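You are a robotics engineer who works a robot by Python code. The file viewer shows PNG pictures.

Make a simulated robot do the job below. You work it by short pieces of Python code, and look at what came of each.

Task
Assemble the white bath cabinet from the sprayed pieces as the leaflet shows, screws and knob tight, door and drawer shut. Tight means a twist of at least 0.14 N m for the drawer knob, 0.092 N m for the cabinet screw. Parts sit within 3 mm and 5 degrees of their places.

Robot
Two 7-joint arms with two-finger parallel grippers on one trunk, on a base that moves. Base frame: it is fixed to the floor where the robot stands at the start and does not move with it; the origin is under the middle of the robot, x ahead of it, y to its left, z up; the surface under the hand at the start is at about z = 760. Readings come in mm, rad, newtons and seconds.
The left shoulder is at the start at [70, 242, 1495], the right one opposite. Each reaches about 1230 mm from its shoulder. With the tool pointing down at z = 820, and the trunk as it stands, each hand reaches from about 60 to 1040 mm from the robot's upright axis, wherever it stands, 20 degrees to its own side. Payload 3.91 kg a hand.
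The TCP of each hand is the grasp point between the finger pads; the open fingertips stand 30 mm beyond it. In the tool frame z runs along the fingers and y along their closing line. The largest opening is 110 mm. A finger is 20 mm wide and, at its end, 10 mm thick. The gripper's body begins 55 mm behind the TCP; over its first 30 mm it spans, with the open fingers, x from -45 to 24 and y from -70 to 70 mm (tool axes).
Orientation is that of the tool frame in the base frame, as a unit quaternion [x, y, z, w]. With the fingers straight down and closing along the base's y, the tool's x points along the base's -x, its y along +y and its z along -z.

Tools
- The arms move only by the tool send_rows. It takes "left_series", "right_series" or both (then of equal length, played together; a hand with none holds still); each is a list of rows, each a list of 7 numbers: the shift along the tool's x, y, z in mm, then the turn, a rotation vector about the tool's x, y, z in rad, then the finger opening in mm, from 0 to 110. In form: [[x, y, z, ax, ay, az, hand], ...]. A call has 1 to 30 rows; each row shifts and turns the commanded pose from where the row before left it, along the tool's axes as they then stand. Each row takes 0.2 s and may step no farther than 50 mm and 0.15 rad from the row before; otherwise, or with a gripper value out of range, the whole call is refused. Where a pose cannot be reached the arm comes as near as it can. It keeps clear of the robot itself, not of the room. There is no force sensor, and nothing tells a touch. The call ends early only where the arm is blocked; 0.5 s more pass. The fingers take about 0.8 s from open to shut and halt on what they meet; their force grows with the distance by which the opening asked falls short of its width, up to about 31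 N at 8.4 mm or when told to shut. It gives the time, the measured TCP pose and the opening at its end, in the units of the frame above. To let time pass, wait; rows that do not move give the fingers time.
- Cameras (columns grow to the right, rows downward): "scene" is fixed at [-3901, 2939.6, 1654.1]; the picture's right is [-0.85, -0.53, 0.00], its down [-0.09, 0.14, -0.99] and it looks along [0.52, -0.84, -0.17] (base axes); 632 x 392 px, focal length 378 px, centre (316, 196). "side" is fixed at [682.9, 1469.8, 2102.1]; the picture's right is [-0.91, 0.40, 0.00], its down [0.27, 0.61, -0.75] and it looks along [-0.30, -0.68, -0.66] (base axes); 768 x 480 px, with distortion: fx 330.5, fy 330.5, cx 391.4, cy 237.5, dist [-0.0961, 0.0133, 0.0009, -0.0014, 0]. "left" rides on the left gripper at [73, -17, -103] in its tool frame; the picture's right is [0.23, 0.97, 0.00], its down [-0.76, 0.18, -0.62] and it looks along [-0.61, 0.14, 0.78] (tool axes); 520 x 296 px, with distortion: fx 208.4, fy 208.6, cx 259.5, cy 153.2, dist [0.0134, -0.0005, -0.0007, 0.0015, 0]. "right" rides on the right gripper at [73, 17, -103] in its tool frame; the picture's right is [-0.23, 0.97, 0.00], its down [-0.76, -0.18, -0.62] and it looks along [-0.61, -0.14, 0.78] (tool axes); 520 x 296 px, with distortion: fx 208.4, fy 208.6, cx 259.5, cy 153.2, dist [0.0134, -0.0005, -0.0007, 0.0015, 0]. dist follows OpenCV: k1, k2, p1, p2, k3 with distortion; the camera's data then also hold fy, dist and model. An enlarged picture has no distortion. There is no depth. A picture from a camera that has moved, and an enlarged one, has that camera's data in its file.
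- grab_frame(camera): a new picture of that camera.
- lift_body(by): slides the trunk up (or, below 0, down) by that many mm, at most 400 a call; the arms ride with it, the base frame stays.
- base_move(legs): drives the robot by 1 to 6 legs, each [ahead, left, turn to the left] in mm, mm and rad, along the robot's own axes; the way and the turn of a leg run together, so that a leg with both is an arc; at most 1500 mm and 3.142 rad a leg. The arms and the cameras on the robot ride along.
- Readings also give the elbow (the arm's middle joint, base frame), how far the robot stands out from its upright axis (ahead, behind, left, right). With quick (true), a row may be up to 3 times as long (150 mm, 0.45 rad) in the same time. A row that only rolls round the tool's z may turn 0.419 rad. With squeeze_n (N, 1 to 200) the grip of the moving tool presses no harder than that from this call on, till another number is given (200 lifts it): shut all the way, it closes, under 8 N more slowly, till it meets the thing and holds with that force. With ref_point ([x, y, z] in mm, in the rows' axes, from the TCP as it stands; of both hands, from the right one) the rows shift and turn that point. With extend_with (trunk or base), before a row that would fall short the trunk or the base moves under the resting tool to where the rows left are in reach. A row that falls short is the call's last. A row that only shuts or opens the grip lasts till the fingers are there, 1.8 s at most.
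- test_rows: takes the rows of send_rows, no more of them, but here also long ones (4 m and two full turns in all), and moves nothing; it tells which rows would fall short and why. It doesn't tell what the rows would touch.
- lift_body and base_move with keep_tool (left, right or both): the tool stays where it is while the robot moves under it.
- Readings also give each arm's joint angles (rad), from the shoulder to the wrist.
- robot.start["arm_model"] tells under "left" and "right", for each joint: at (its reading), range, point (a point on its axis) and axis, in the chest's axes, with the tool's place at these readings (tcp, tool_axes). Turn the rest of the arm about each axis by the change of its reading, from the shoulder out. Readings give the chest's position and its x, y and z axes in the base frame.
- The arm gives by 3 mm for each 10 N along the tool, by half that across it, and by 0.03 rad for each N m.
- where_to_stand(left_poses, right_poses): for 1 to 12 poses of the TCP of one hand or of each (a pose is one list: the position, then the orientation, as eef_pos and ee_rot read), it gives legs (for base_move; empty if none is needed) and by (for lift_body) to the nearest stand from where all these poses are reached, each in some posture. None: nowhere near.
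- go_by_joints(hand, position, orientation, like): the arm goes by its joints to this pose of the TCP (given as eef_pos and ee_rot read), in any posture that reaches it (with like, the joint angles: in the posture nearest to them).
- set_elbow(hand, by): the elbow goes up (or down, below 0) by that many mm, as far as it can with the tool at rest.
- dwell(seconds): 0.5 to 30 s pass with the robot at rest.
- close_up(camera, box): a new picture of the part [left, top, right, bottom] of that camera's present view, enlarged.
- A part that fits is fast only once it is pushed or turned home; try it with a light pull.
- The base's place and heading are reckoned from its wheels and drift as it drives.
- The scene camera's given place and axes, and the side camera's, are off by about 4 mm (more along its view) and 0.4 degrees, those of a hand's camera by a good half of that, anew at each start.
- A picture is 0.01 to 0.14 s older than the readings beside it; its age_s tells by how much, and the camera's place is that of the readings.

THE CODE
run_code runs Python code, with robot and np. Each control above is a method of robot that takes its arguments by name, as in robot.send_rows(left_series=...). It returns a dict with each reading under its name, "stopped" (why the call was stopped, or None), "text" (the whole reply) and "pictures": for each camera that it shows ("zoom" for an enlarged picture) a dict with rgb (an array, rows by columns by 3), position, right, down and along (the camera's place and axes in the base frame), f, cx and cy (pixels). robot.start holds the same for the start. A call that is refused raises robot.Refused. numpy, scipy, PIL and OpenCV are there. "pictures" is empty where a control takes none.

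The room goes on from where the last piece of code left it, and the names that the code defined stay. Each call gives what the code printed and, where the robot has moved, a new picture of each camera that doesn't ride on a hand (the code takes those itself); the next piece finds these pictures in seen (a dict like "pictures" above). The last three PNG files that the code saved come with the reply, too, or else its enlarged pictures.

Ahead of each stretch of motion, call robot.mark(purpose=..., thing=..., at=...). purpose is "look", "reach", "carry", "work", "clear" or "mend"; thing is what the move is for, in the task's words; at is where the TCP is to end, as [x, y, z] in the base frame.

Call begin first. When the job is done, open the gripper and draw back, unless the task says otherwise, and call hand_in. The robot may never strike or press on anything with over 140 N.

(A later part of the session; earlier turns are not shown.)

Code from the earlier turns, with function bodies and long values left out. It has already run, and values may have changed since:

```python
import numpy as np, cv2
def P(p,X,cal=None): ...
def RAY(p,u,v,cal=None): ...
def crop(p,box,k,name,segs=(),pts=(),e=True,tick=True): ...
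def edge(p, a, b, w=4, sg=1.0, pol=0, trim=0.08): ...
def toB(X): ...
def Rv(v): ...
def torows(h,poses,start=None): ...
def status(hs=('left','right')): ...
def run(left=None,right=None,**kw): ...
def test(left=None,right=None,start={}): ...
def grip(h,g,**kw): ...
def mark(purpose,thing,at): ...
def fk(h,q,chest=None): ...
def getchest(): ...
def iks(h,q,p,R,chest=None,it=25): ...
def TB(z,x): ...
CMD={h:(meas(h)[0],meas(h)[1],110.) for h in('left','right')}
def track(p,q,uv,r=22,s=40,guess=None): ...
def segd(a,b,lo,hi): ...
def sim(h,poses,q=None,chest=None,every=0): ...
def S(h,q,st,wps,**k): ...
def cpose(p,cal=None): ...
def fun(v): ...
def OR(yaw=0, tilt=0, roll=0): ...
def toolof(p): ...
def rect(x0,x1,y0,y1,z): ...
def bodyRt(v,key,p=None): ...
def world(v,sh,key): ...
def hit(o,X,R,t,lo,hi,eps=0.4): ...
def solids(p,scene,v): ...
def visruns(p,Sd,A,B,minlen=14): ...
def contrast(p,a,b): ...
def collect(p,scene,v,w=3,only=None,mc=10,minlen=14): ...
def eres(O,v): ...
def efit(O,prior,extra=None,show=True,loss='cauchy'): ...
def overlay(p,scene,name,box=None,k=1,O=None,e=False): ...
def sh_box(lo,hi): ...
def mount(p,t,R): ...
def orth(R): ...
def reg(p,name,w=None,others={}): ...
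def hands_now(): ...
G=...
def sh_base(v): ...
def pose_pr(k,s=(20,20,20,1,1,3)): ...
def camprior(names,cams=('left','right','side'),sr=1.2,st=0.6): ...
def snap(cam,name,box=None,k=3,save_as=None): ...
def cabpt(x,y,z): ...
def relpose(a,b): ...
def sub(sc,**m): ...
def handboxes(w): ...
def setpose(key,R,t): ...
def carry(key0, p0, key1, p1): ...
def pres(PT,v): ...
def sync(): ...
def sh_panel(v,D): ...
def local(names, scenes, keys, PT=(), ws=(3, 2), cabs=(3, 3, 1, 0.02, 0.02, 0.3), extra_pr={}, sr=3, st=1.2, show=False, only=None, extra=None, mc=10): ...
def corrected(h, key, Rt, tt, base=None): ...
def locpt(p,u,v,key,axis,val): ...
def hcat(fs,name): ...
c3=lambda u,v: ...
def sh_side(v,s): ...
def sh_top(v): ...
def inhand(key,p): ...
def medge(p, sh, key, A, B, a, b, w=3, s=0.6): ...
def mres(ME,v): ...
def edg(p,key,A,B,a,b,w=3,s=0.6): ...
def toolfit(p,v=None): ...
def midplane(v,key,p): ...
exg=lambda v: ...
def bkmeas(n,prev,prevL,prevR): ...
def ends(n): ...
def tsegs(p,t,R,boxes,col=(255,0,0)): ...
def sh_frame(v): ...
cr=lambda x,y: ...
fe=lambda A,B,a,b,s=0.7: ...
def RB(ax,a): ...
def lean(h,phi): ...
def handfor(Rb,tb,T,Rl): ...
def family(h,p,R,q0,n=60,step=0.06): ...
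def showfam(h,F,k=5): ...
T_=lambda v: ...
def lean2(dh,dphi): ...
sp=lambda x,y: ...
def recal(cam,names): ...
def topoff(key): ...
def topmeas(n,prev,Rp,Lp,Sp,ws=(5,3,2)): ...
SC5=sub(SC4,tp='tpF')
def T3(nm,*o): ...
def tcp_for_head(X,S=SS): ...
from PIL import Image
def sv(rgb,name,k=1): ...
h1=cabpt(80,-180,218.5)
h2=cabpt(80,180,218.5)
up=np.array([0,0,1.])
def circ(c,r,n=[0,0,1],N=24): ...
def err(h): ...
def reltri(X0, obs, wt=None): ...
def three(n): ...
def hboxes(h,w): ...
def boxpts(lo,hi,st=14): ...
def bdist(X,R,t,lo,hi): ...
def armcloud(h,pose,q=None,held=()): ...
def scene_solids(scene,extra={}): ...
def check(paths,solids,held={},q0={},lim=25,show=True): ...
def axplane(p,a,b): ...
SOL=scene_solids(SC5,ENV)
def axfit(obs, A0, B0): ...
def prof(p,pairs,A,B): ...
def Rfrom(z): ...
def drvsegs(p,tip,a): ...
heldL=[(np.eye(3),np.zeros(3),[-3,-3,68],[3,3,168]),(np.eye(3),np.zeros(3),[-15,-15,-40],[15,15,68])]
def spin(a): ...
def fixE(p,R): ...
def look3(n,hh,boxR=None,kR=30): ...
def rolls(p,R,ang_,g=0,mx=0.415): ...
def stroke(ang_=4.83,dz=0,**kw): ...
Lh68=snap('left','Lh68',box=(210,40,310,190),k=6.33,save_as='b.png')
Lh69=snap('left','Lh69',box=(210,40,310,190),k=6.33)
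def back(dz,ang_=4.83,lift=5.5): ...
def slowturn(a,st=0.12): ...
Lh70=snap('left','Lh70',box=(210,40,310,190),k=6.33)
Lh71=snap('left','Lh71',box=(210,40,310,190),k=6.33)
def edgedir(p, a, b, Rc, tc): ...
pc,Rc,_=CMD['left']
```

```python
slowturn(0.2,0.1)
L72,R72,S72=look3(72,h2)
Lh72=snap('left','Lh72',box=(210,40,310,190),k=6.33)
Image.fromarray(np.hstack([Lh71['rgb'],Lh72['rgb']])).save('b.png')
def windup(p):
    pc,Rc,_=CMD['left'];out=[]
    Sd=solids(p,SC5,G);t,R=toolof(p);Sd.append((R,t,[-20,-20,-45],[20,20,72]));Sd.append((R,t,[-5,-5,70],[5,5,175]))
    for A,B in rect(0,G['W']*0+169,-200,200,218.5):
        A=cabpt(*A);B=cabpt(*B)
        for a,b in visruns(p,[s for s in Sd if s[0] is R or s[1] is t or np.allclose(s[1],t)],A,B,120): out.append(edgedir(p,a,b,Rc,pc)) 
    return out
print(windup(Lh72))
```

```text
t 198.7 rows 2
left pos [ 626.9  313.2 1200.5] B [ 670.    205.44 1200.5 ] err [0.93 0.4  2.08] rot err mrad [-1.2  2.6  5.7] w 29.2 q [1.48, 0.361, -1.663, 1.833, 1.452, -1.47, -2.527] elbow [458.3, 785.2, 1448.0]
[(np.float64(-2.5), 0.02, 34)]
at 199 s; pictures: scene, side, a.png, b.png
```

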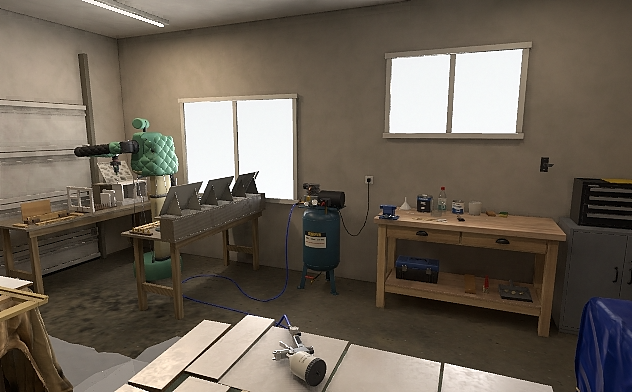

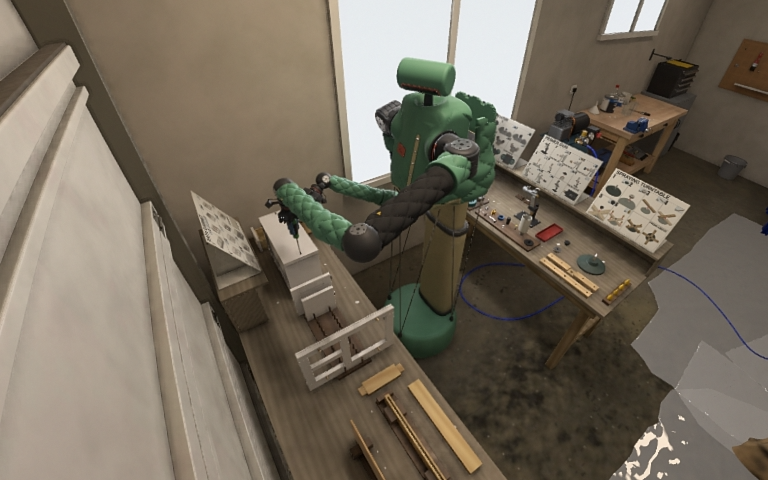

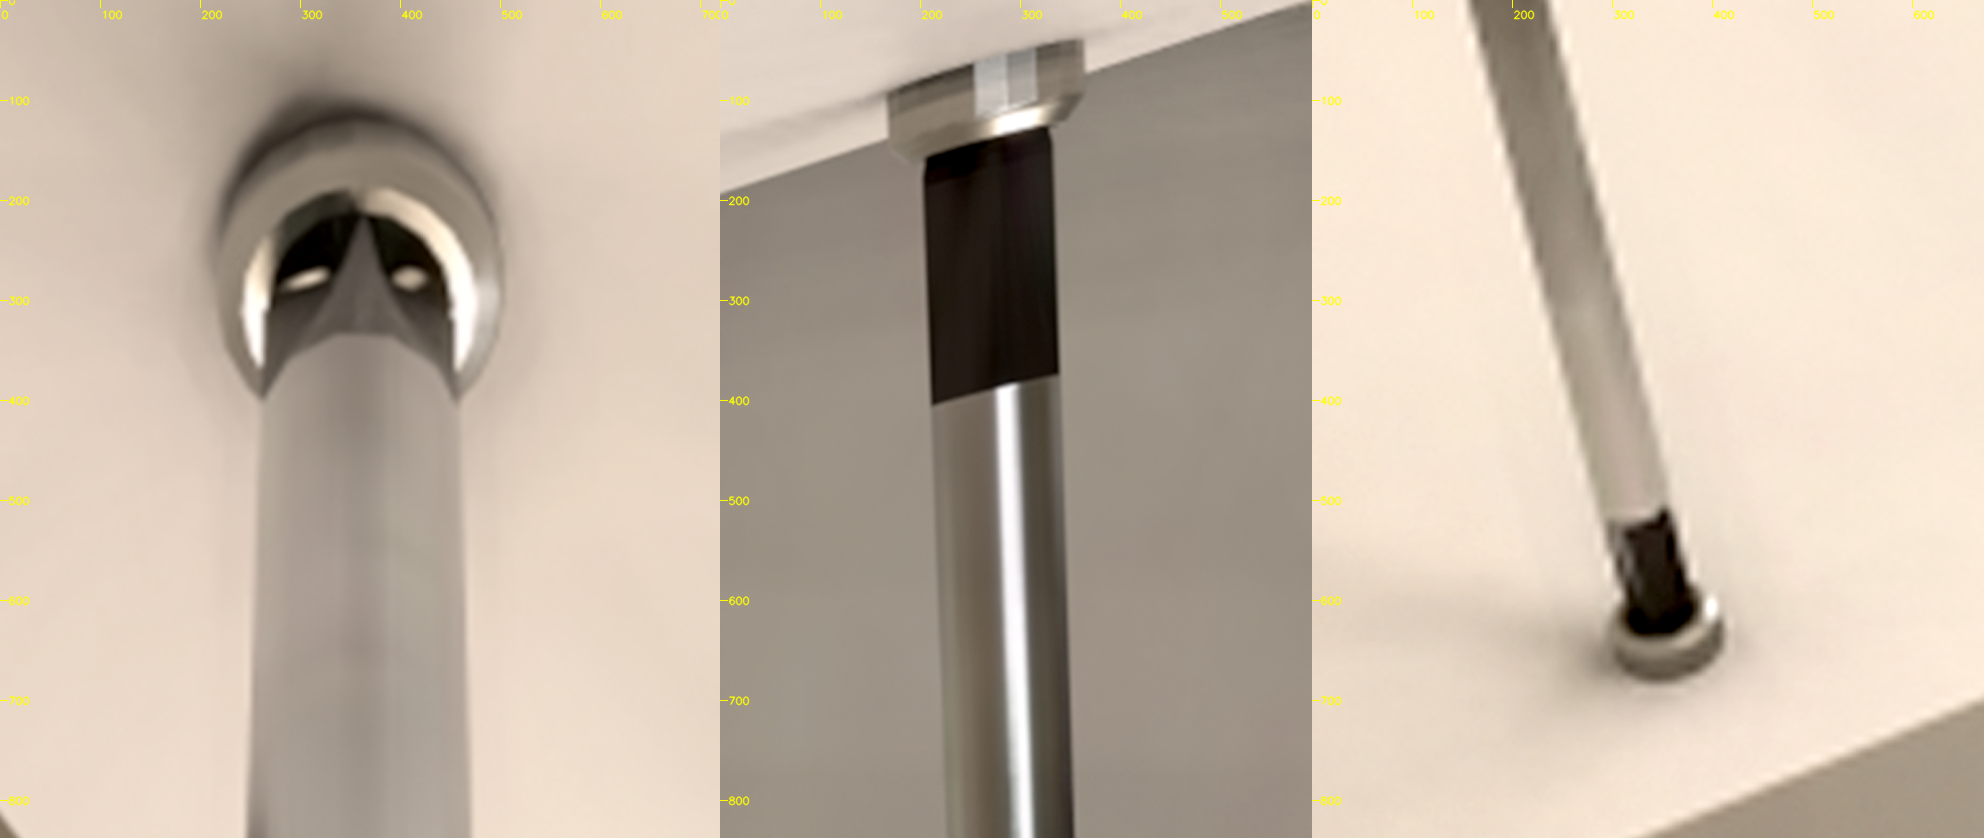

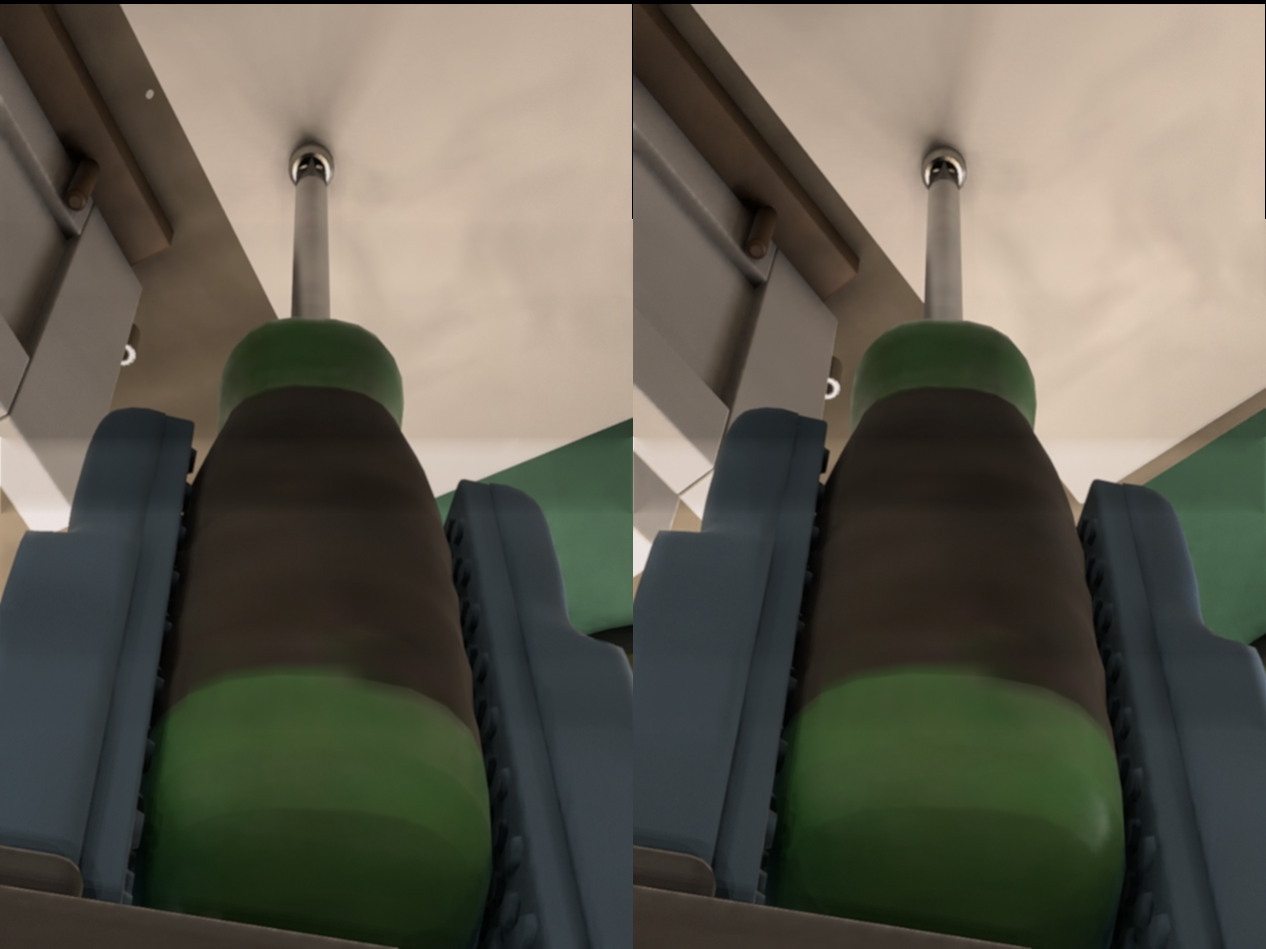

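```python
slowturn(0.4,0.135)
L73,R73,S73=look3(73,h2)
Lh73=snap('left','Lh73',box=(210,40,310,190),k=6.33)
Image.fromarray(np.hstack([Lh72['rgb'],Lh73['rgb']])).save('b.png')
Lw=snap('left','Lw73',box=(60,0,460,215),k=3);print(windup(Lh73),windup(Lw))
```

```text
t 199.7 rows 3
left pos [ 626.3  313.1 1200.5] B [ 669.39  205.44 1200.5 ] err [0.33 0.3  2.08] rot err mrad [ 0.6 -2.8  7.8] w 29.5 q [1.497, 0.36, -1.682, 1.834, 1.459, -1.456, -2.922] elbow [460.1, 783.0, 1453.8]
[(np.float64(-4.1), 0.04, 32)] [(np.float64(-6.3), 0.05, 61), (np.float64(-6.9), 0.08, 114)]
at 200 s; pictures: scene, side, a.png, b.png
```

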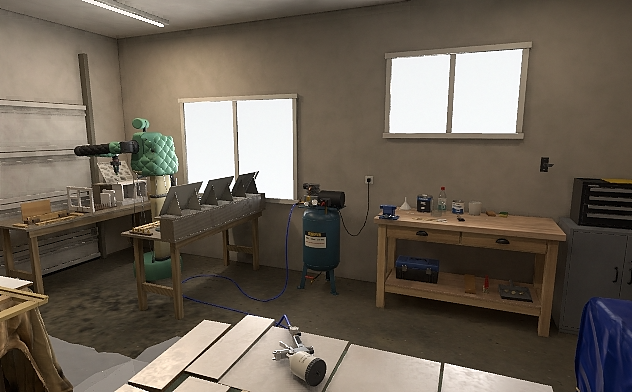

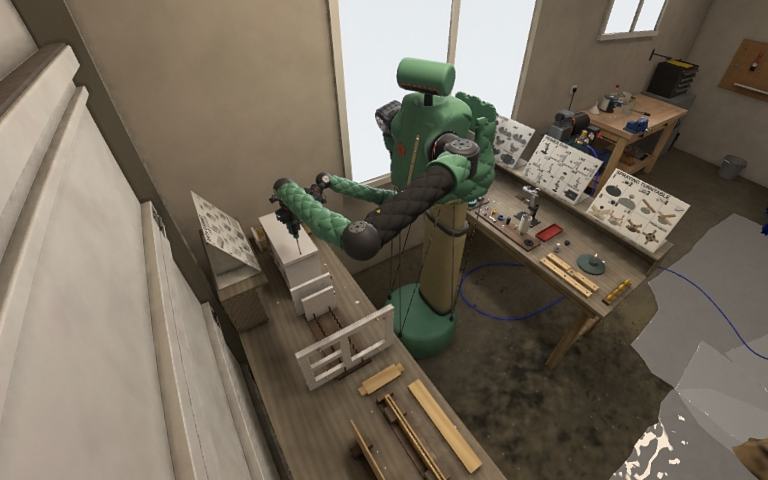

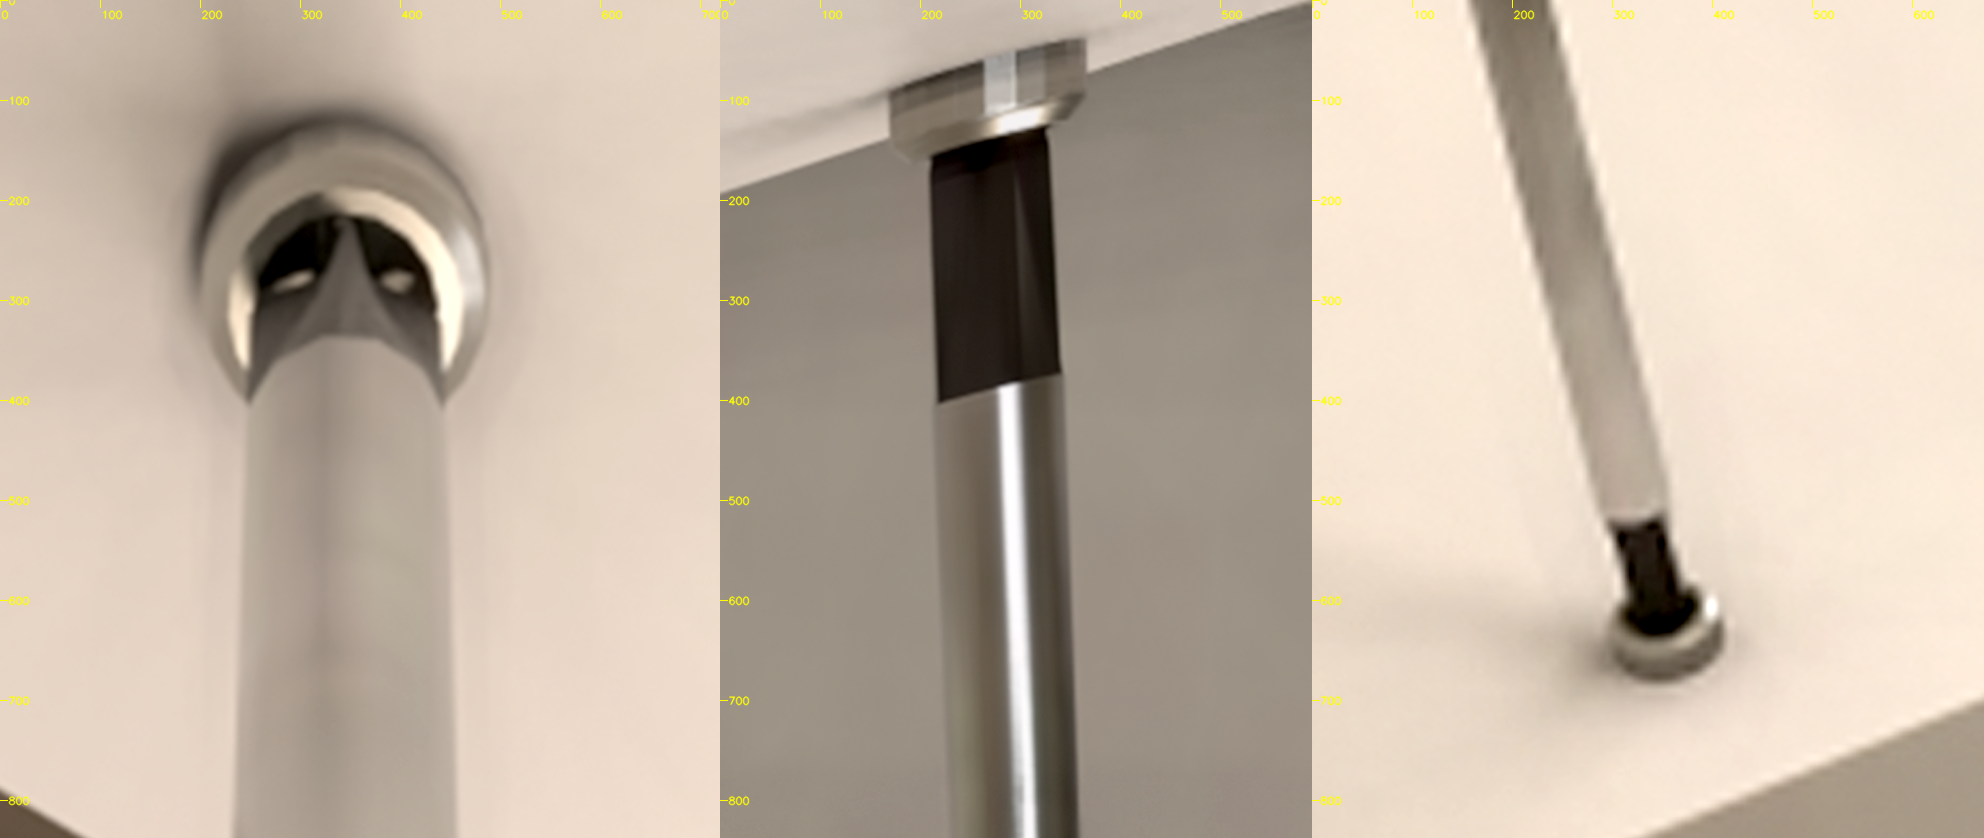

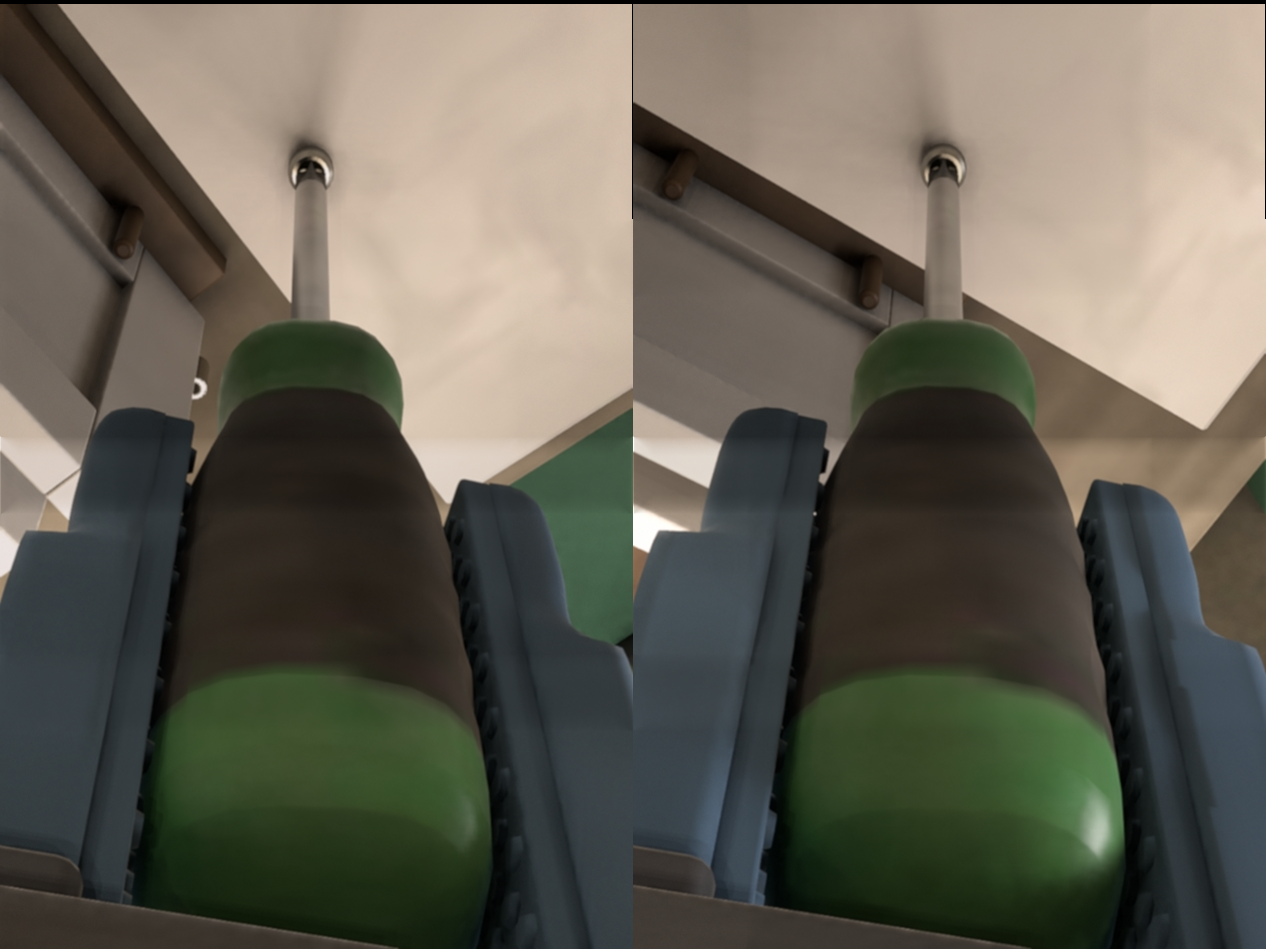

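```python
pc,Rc,_=CMD['left']
for pp,da in ((Lh69,-0.01),(Lh73,0)):
    print(pp['id'],[edgedir(pp,a,b,Rc@Rv([0,0,da]),pc) for a,b in [((10,106),(275,258)),((405,333),(555,421)),((10,106),(555,421))]])
Rf=snap('right','Rf73',save_as='a.png')
```

```text
Lh69 [(np.float64(0.7), 0.06, 49), (np.float64(1.5), 0.03, 34), (np.float64(0.5), 0.16, 110)]
Lh73 [(np.float64(-5.0), 0.07, 49), (np.float64(-4.2), 0.03, 34), (np.float64(-5.1), 0.14, 110)]
at 200 s; pictures: a.png
```

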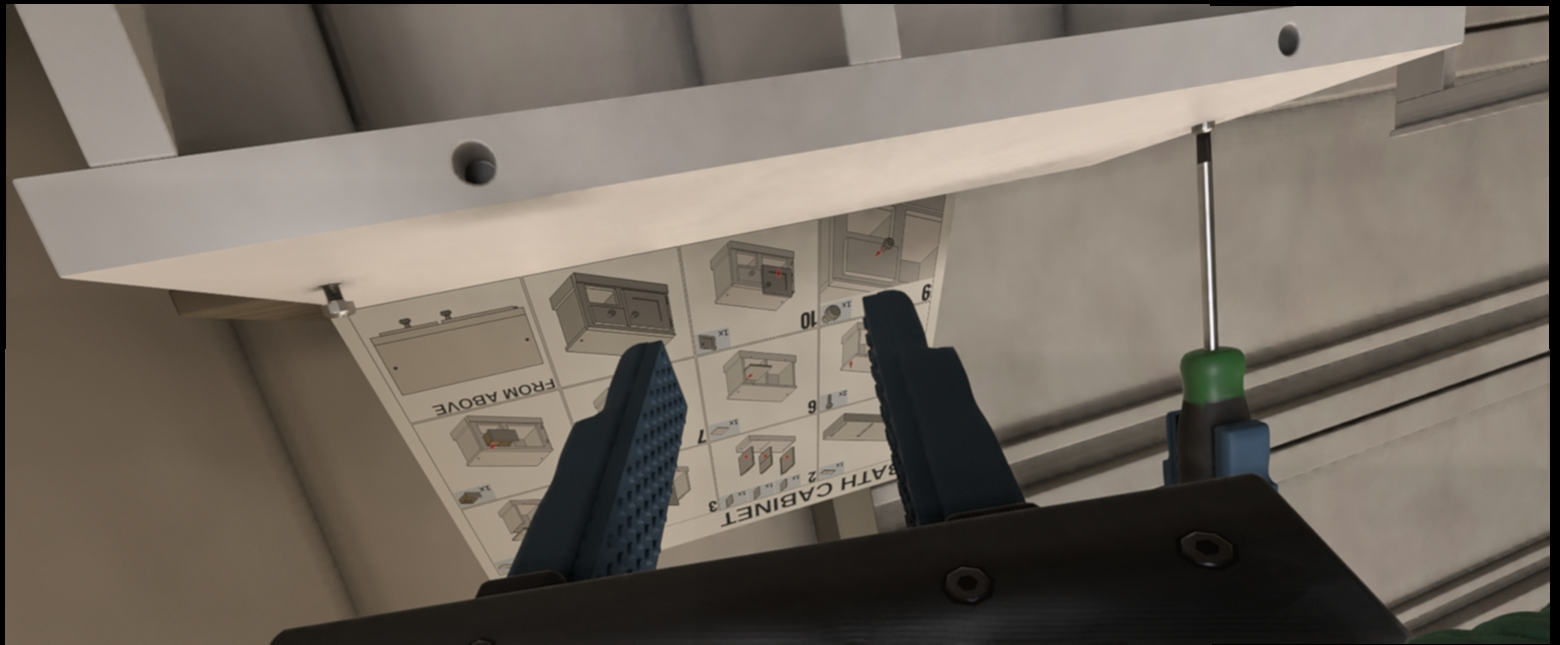

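```python
p,R,_=CMD['left']
def spinof(R): x=toB(R[:,0]);return np.degrees(np.arctan2(-x[1],-x[0]))
print(spinof(R),toB(p))
cur=spinof(R);cur=cur-360 if cur>0 else cur;print(cur)
off=np.r_[(p-h2)[:2],0];print(toB(off))
tg=h1+off+up*(169+9.4+4.5)
N=16;ps=[(p+up*6,R,0),(p+up*16,R,0)]
for i in range(1,N+1):
    s=i/N;s1_=s*s*(3-2*s);s2_=0.55*s+0.45*s1_
    z=(p[2]+16)*(1-s1_)+tg[2]*s1_+8*np.sin(np.pi*s)
    X=p+(tg-p)*s1_;X[2]=z
    ps.append((X,spin(cur+(80-cur)*s2_),0))
rows=np.array(torows('left',ps));print(np.abs(rows[:,5]).max(),np.linalg.norm(rows[:,:3],axis=1).max())
q=check({'left':ps},SOL,held={'left':heldL},lim=40)
print(robot.test_rows(left_series=rows.tolist())['text'])
```

```text
106.86645644469057 [ 669.01  205.19 1198.42]
-253.13354355530942
[-1.82  1.27  0.  ]
0.4438780457514774 33.575434005970024
left N 18 end q [ 1.34 -0.32 -1.45  1.11  1.29 -1.64  2.8 ] elbowB [ 553.  331. 1381.] ikerr 0.1 margins {2: 0.08, 7: 0.05}
   near ('left', 'held', 'lsF') (17.7, 0)
   near ('left', 'held', 'tpF') (6.0, 0)
   near ('left', 'held', 'dvF') (34.9, 10)
   near ('left', 'held', 'rsF') (26.4, 17)
every row is in reach
at 200 s; pictures: scene, side
```

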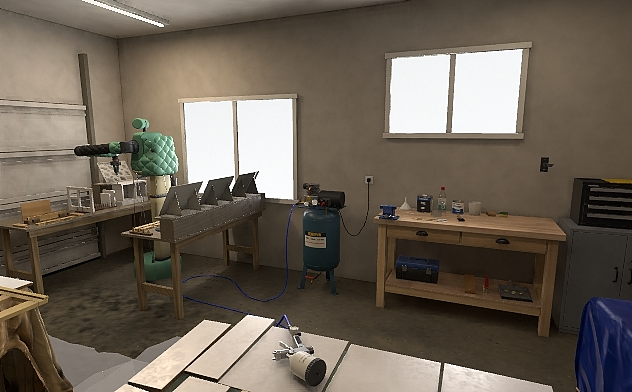

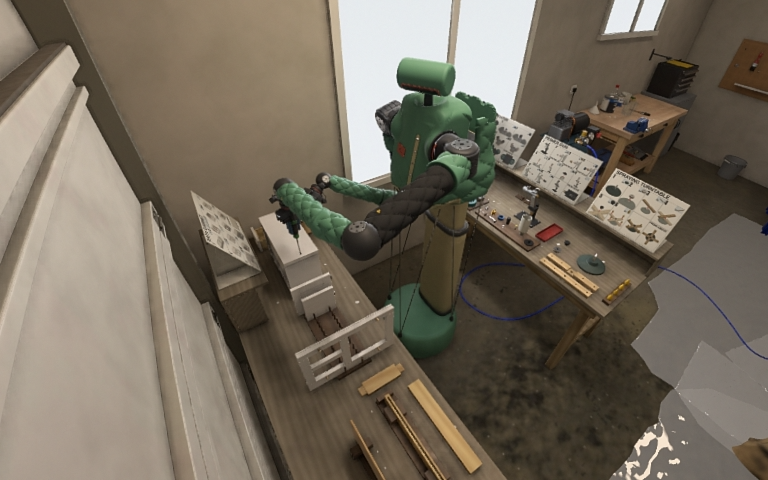

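```python
tg=h1+off+up*(169+9.4+6)
N=18;ps=[(p+up*6,R,0),(p+up*16,R,0)]
for i in range(1,N+1):
    s=i/N;s1_=s*s*(3-2*s);s2_=0.55*s+0.45*s1_
    X=p+(tg-p)*s1_;X[2]=(p[2]+16)*(1-s1_)+tg[2]*s1_+8*np.sin(np.pi*s)
    ps.append((X,spin(cur+(80-cur)*s2_),0))
mark('carry','screwdriver',tg)
run(left=ps,quick=True)
def look3(n,hh,dnR=25,upR=9):
    o=[]
    for cam,up_,dn,half in (('left',9,12,9),('right',upR,dnR,12),('side',10,5,6)):
        b=robot.grab_frame(camera=cam)['pictures'][cam];b=dict(b);b['cam']=cam
        u=P(b,hh+up*9)
        pp=snap(cam,'%s%d'%(cam[0].upper(),n),box=(u[0]-half,u[1]-up_,u[0]+half,u[1]+dn),k=840/(up_+dn));o.append(pp)
    Image.fromarray(np.hstack([crop(x,[0,0,x['rgb'].shape[1],838],1,None) for x in o])).save('a.png');return o
L74,R74,S74=look3(74,h1,24,14)
```

```text
t 204.6 rows 20
left pos [ 686.7  -41.1 1213.1] B [ 670.5  -153.87 1213.1 ] err [ 0.06  0.95 -1.4 ] rot err mrad [ 5.7 -0.  -8.2] w 29.2 q [1.321, -0.318, -1.438, 1.129, 1.257, -1.655, 2.81] elbow [487.1, 423.4, 1378.2]
at 205 s; pictures: scene, side, a.png
```

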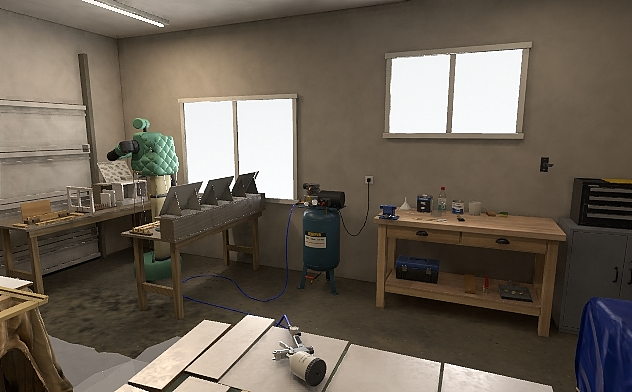

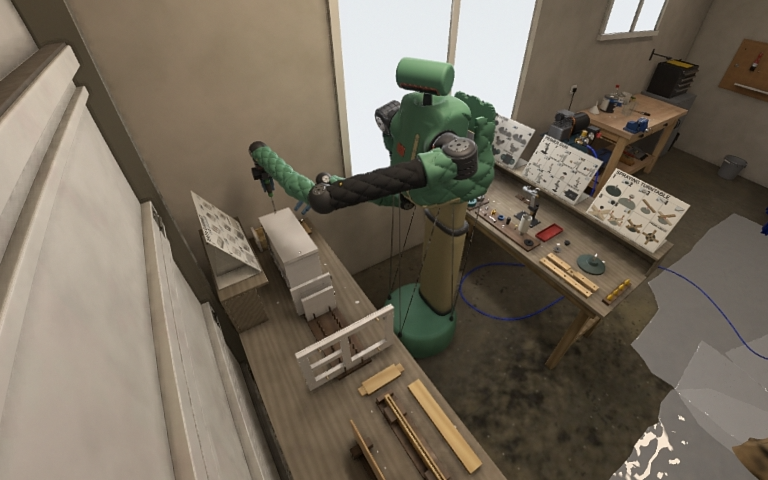

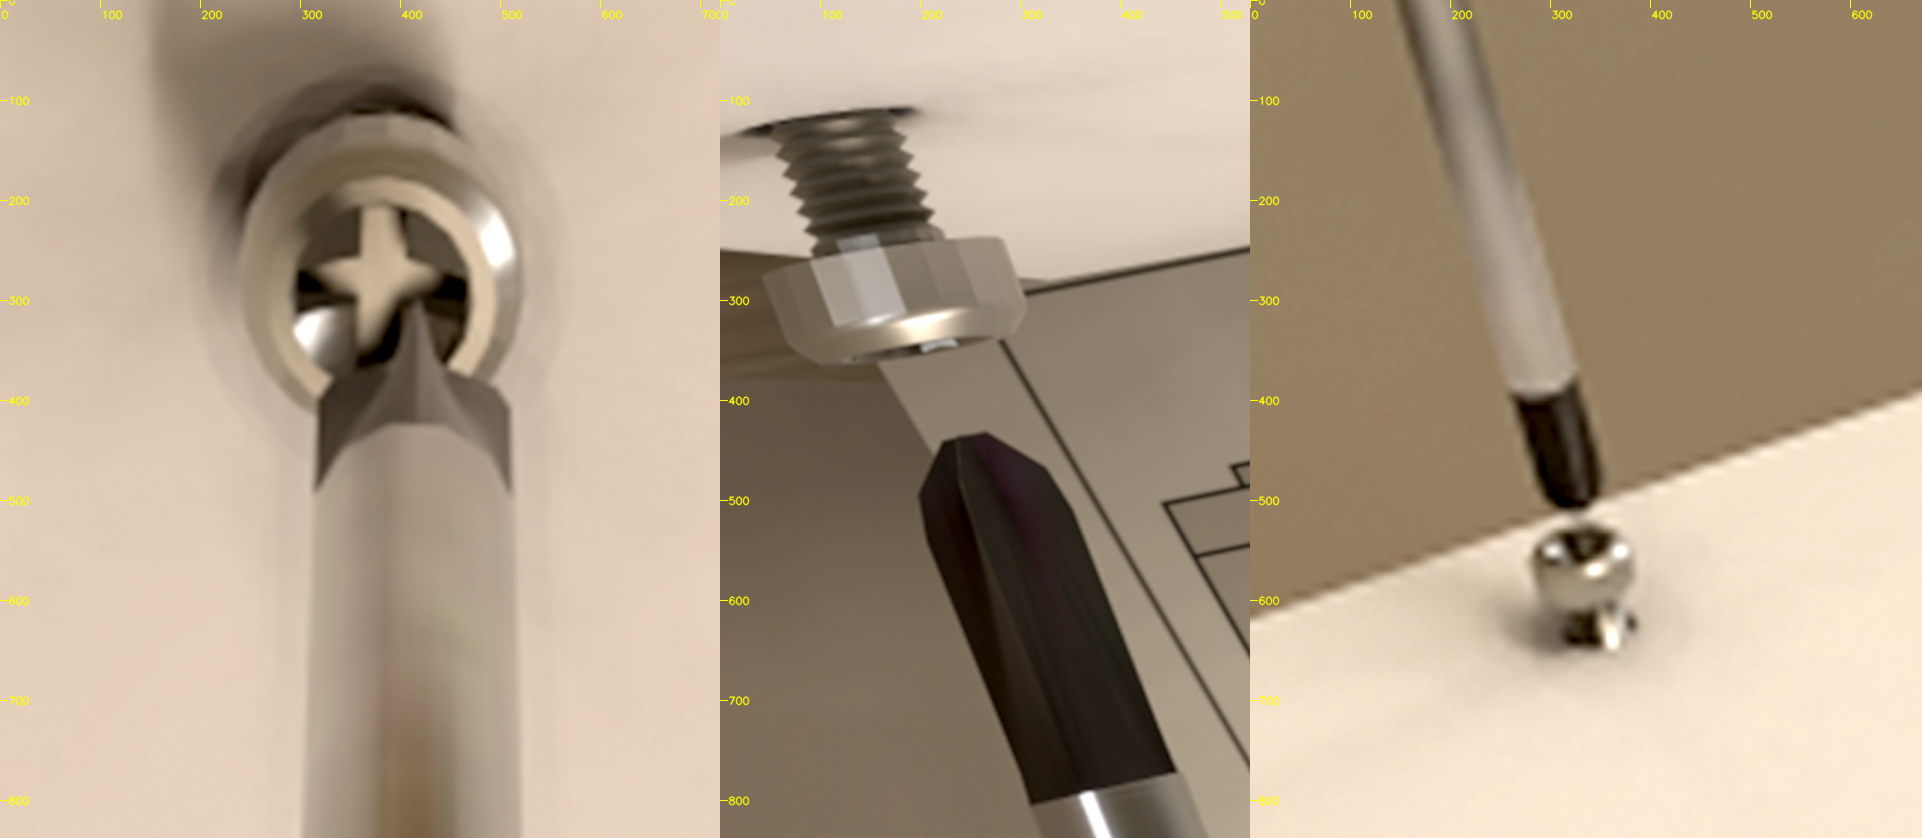

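```python
H1=h1+up*9.3
d=reltri(H1,[(L74,(382,285),(414,372)),(R74,(190,350),(244,437)),(S74,(334,543),(322,510))],[1,1,0.7])
p,R,_=CMD['left'];c=np.r_[-d[:2],0]
z0=d[2]
mark('work','cabinet screw',p+c-up*(z0+5))
run(left=[(p+c*0.9-up*(z0*0.4),R,0),(p+c-up*(z0),R,0),(p+c-up*(z0+3),R,0),(p+c-up*(z0+5),R,0)])
L75,R75,S75=look3(75,h1,24,14)
```

```text
rel [-0.66  1.06  4.24] res mm [-0.46 -0.39  0.19  0.17  0.84  0.04]
t 205.7 rows 4
left pos [ 687.3  -42.8 1205.8] B [ 670.81 -155.65 1205.8 ] err [-0.17  0.19  0.54] rot err mrad [ 2.8 -5.7  0.2] w 29.4 q [1.312, -0.319, -1.442, 1.124, 1.246, -1.648, 2.813] elbow [487.5, 424.8, 1373.9]
at 206 s; pictures: scene, side, a.png
```

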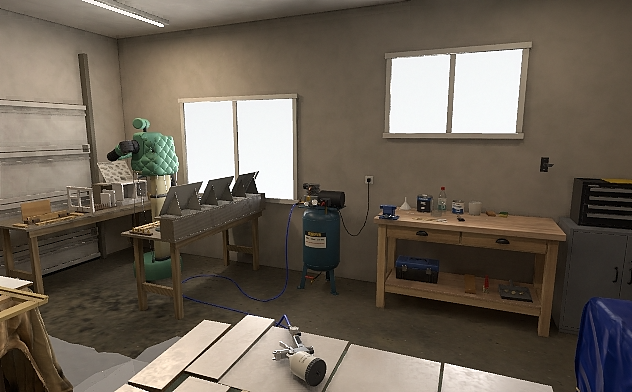

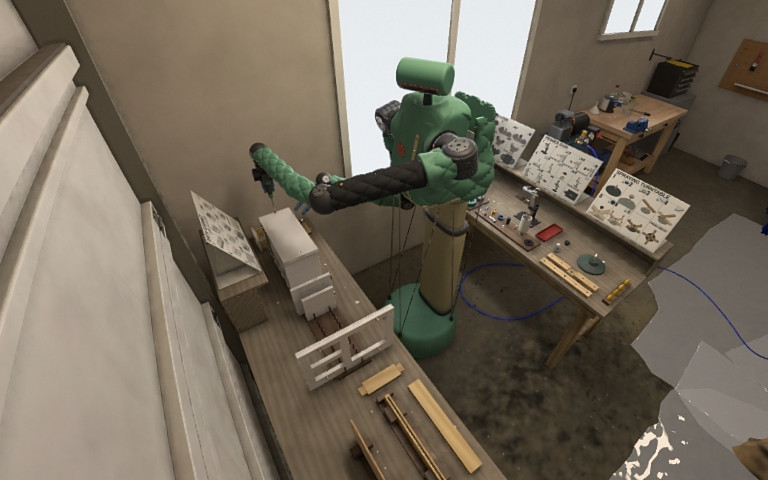

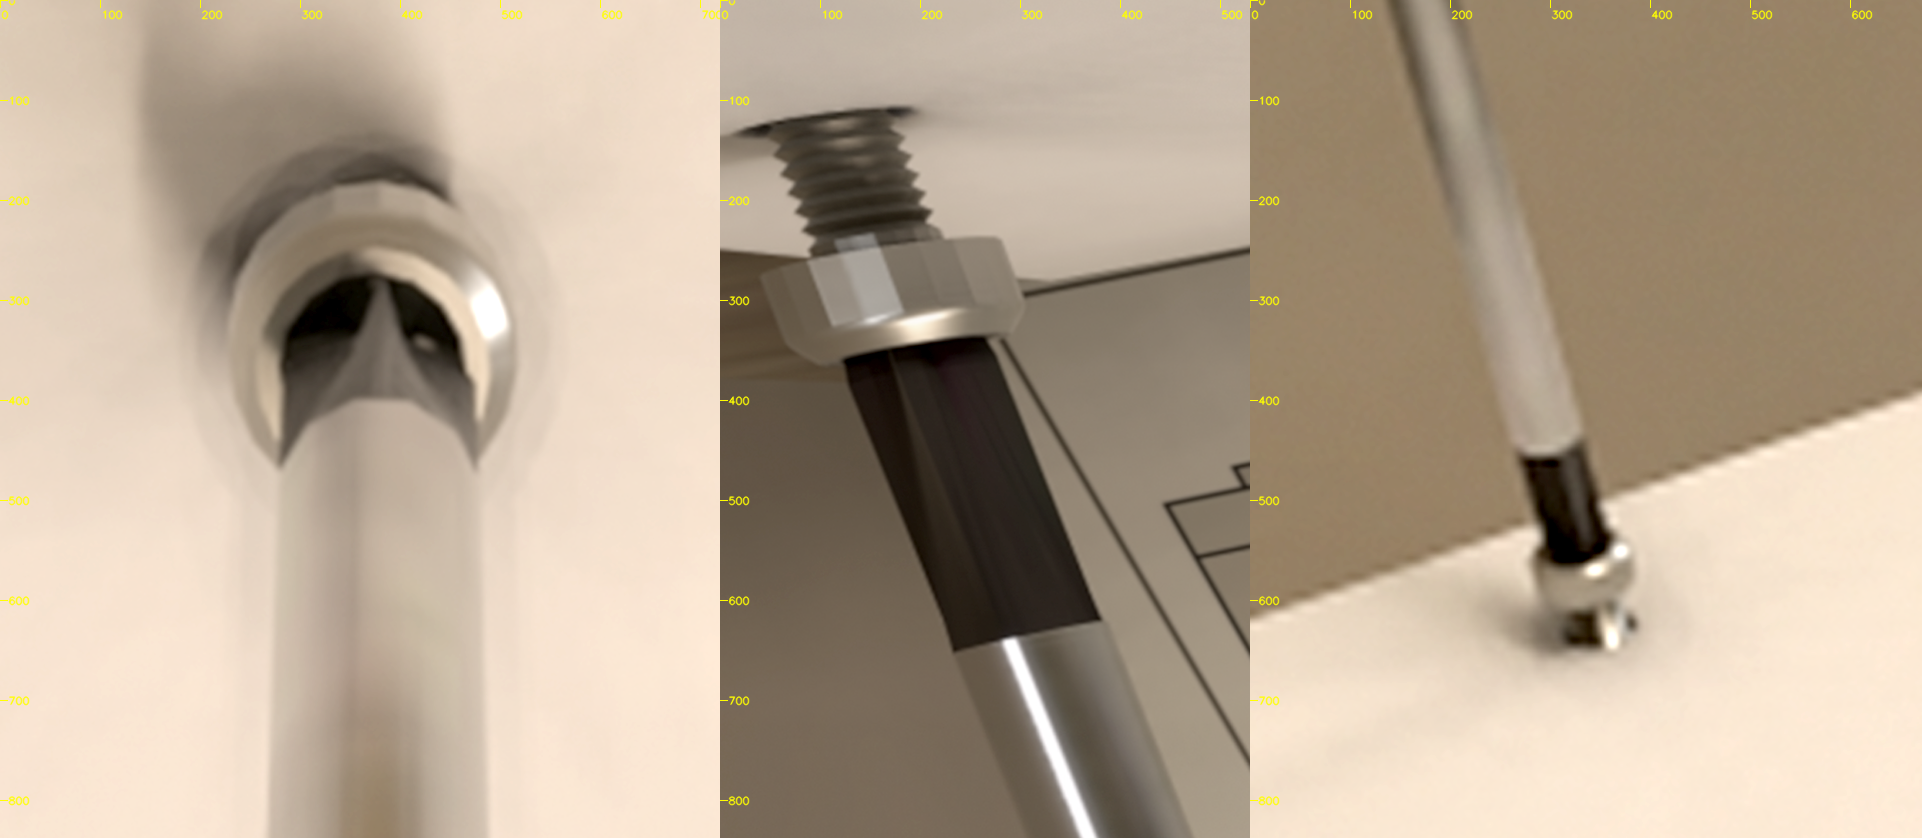

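```python
stroke(5.65,1.0)
L76,R76,S76=look3(76,h1,24,14);Image.open('a.png').save('b.png')
back(1.7)
stroke(4.83)
L77,R77,S77=look3(77,h1,24,14)
```

```text
t 209.3 rows 16
left pos [ 687.1  -42.5 1203.5] B [ 670.66 -155.32 1203.5 ] err [-0.37  0.49 -0.76] rot err mrad [-0.  -4.5  2.1] w 29.3 q [1.457, -0.314, -1.632, 1.124, 1.477, -1.496, -2.803] elbow [499.6, 425.3, 1439.6]
t 213.1 rows 17
left pos [ 686.5  -43.3 1206.8] B [ 669.94 -156.01 1206.8 ] err [-0.97 -0.31  4.24] rot err mrad [-0.7  1.9 -1.1] w 29.3 q [1.365, -0.318, -1.503, 1.117, 1.332, -1.6, 2.004] elbow [490.6, 424.5, 1394.1]
t 216.3 rows 13
left pos [ 686.9  -42.  1204.6] B [ 670.55 -154.8  1204.6 ] err [-0.57  0.99  2.04] rot err mrad [-0.9  2.7  1.1] w 29.3 q [1.47, -0.318, -1.641, 1.117, 1.497, -1.492, -2.81] elbow [499.5, 428.1, 1440.8]
at 216 s; pictures: scene, side, b.png, a.png
```

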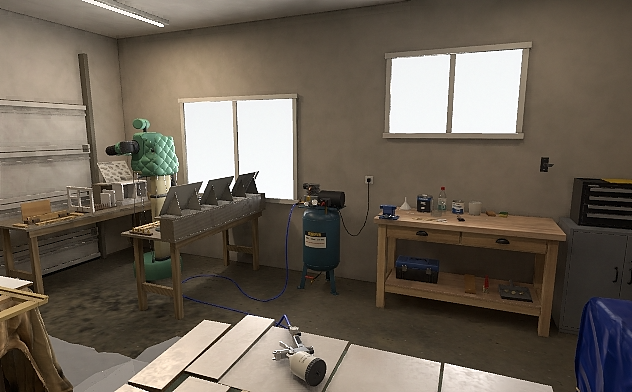

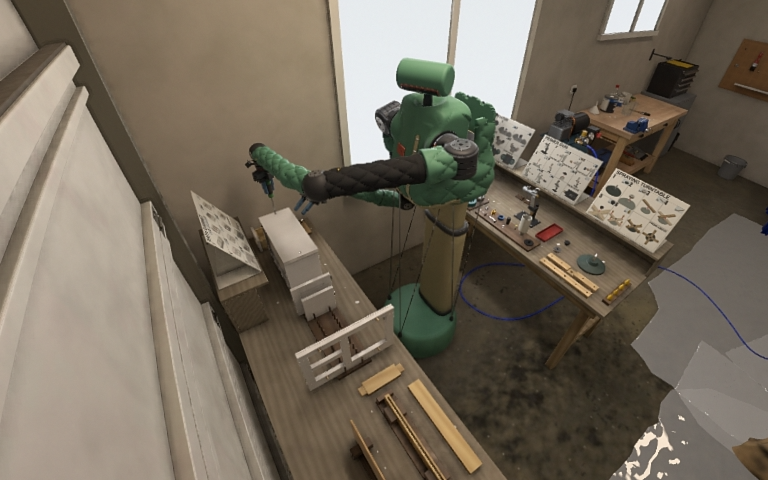

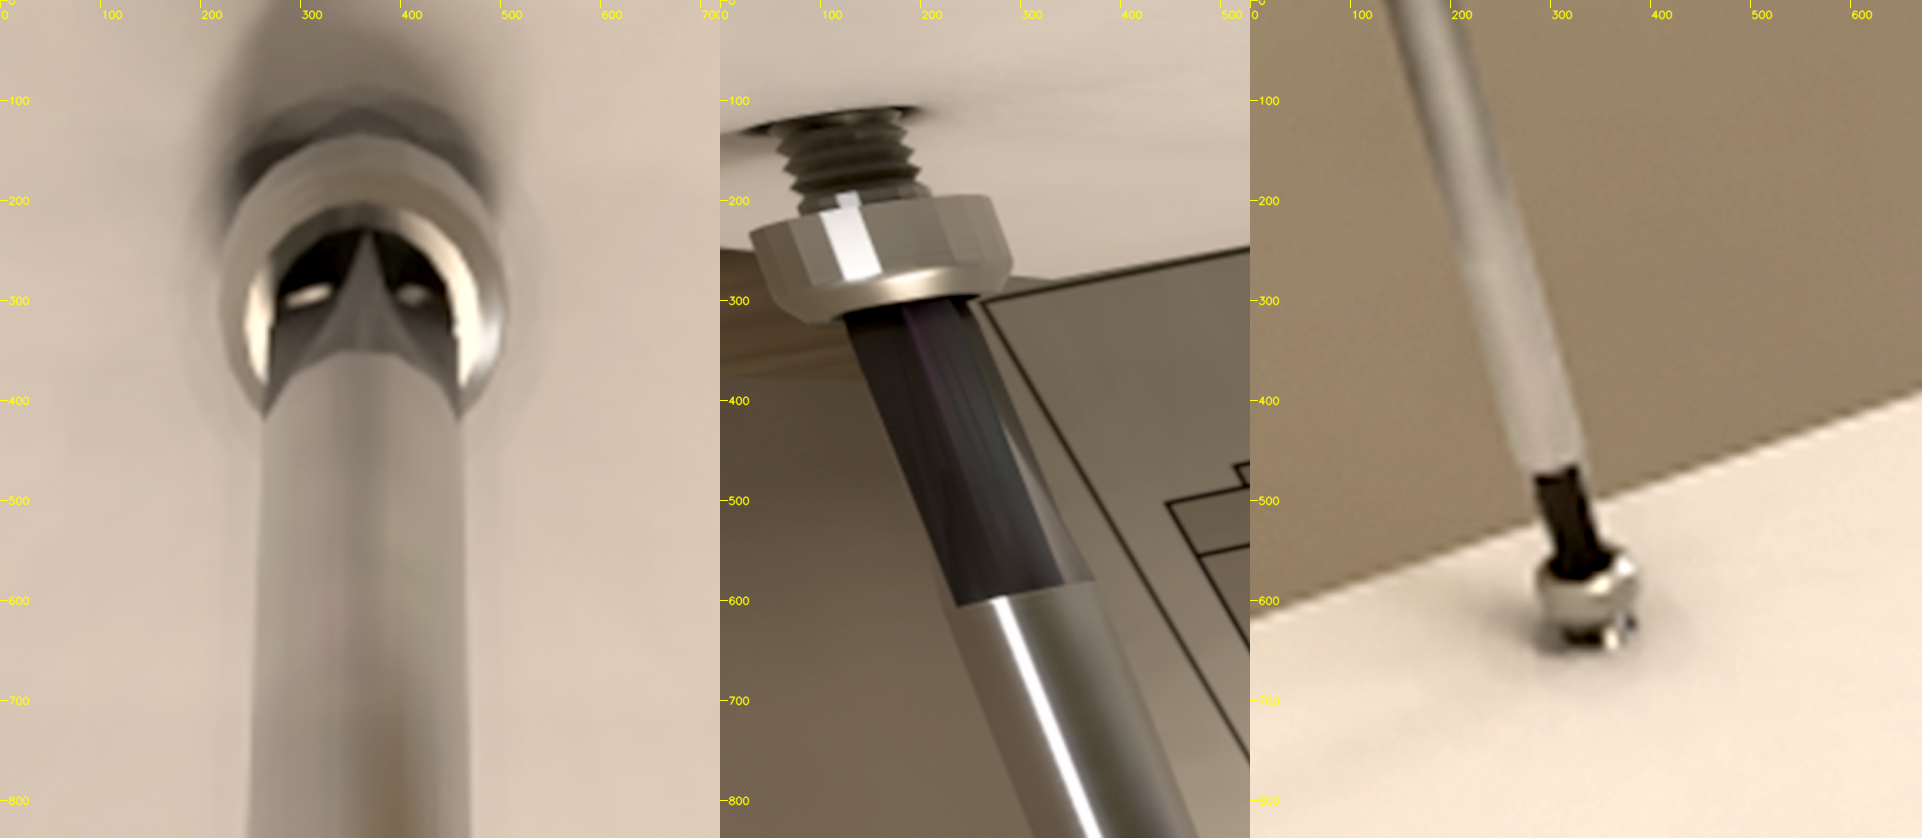

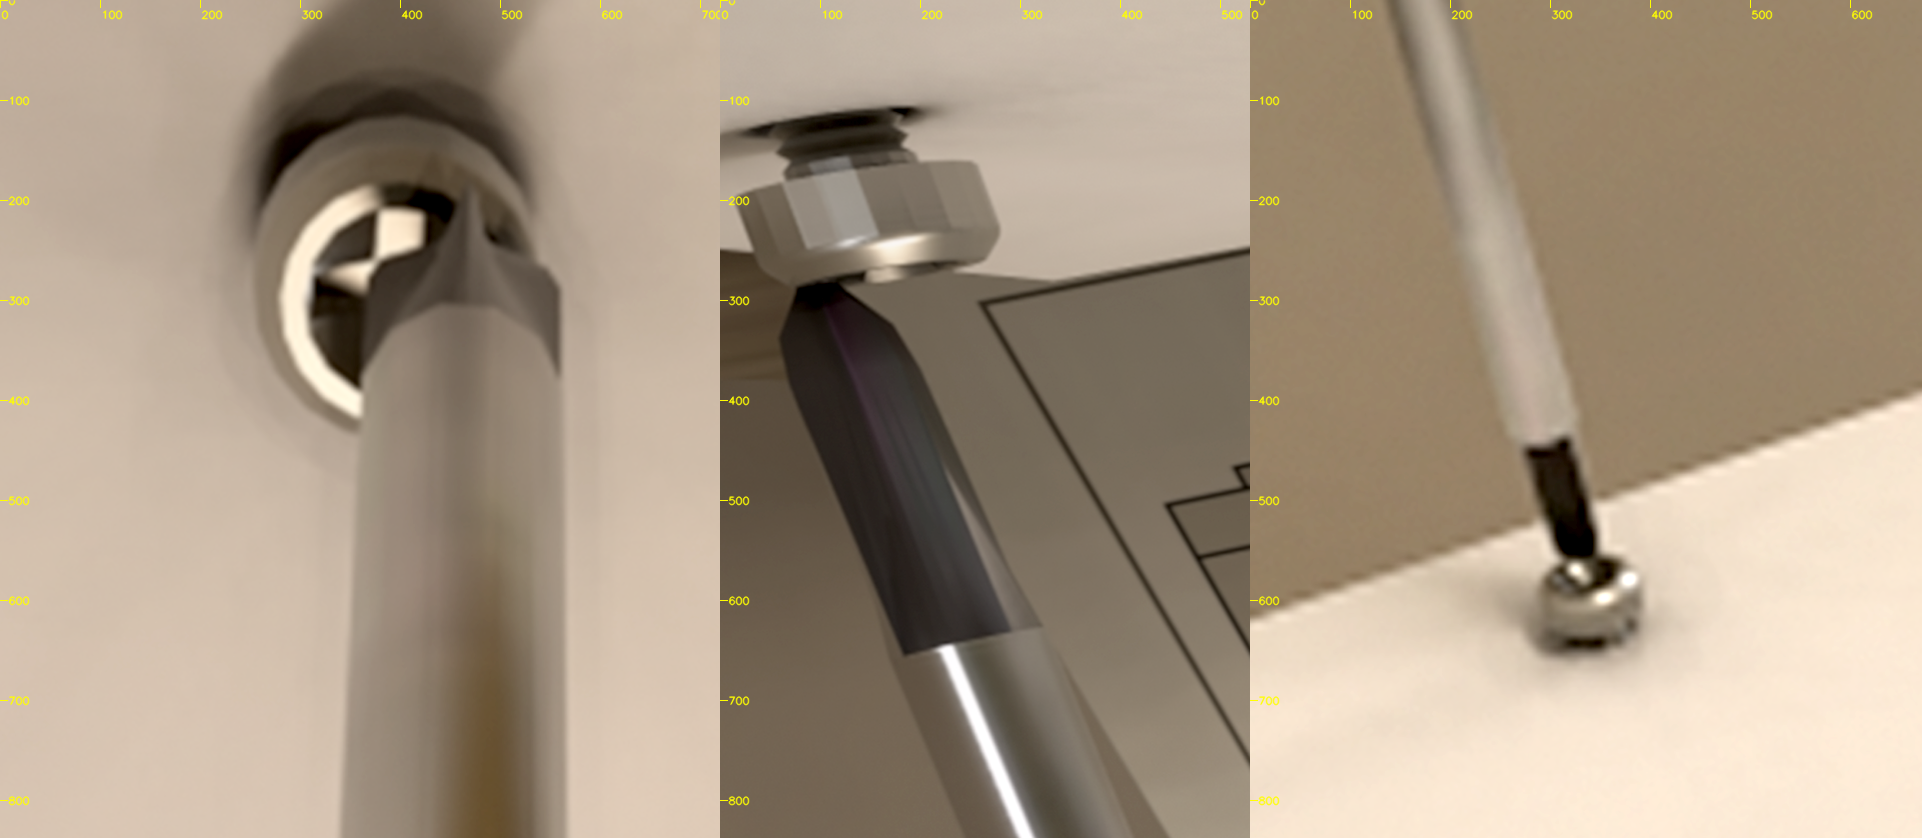

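```python
Lh77=snap('left','Lh77',box=(210,40,310,190),k=6.33)
Image.fromarray(np.hstack([Lh73['rgb'],Lh77['rgb']])).save('b.png')
d=reltri(h1+up*6,[(L77,(394,298),(463,250)),(R77,(160,275),(98,283)),(S77,(340,574),(328,558))],[1,1,0.7])
print(P(R77,h1+up*5)-P(R77,h1+up*4))
```

```text
rel [-0.4  -2.44  0.02] res mm [-0.34 -0.2  -0.12  0.21  0.55  0.08]
[ 8.85 22.93]
at 216 s; pictures: b.png
```

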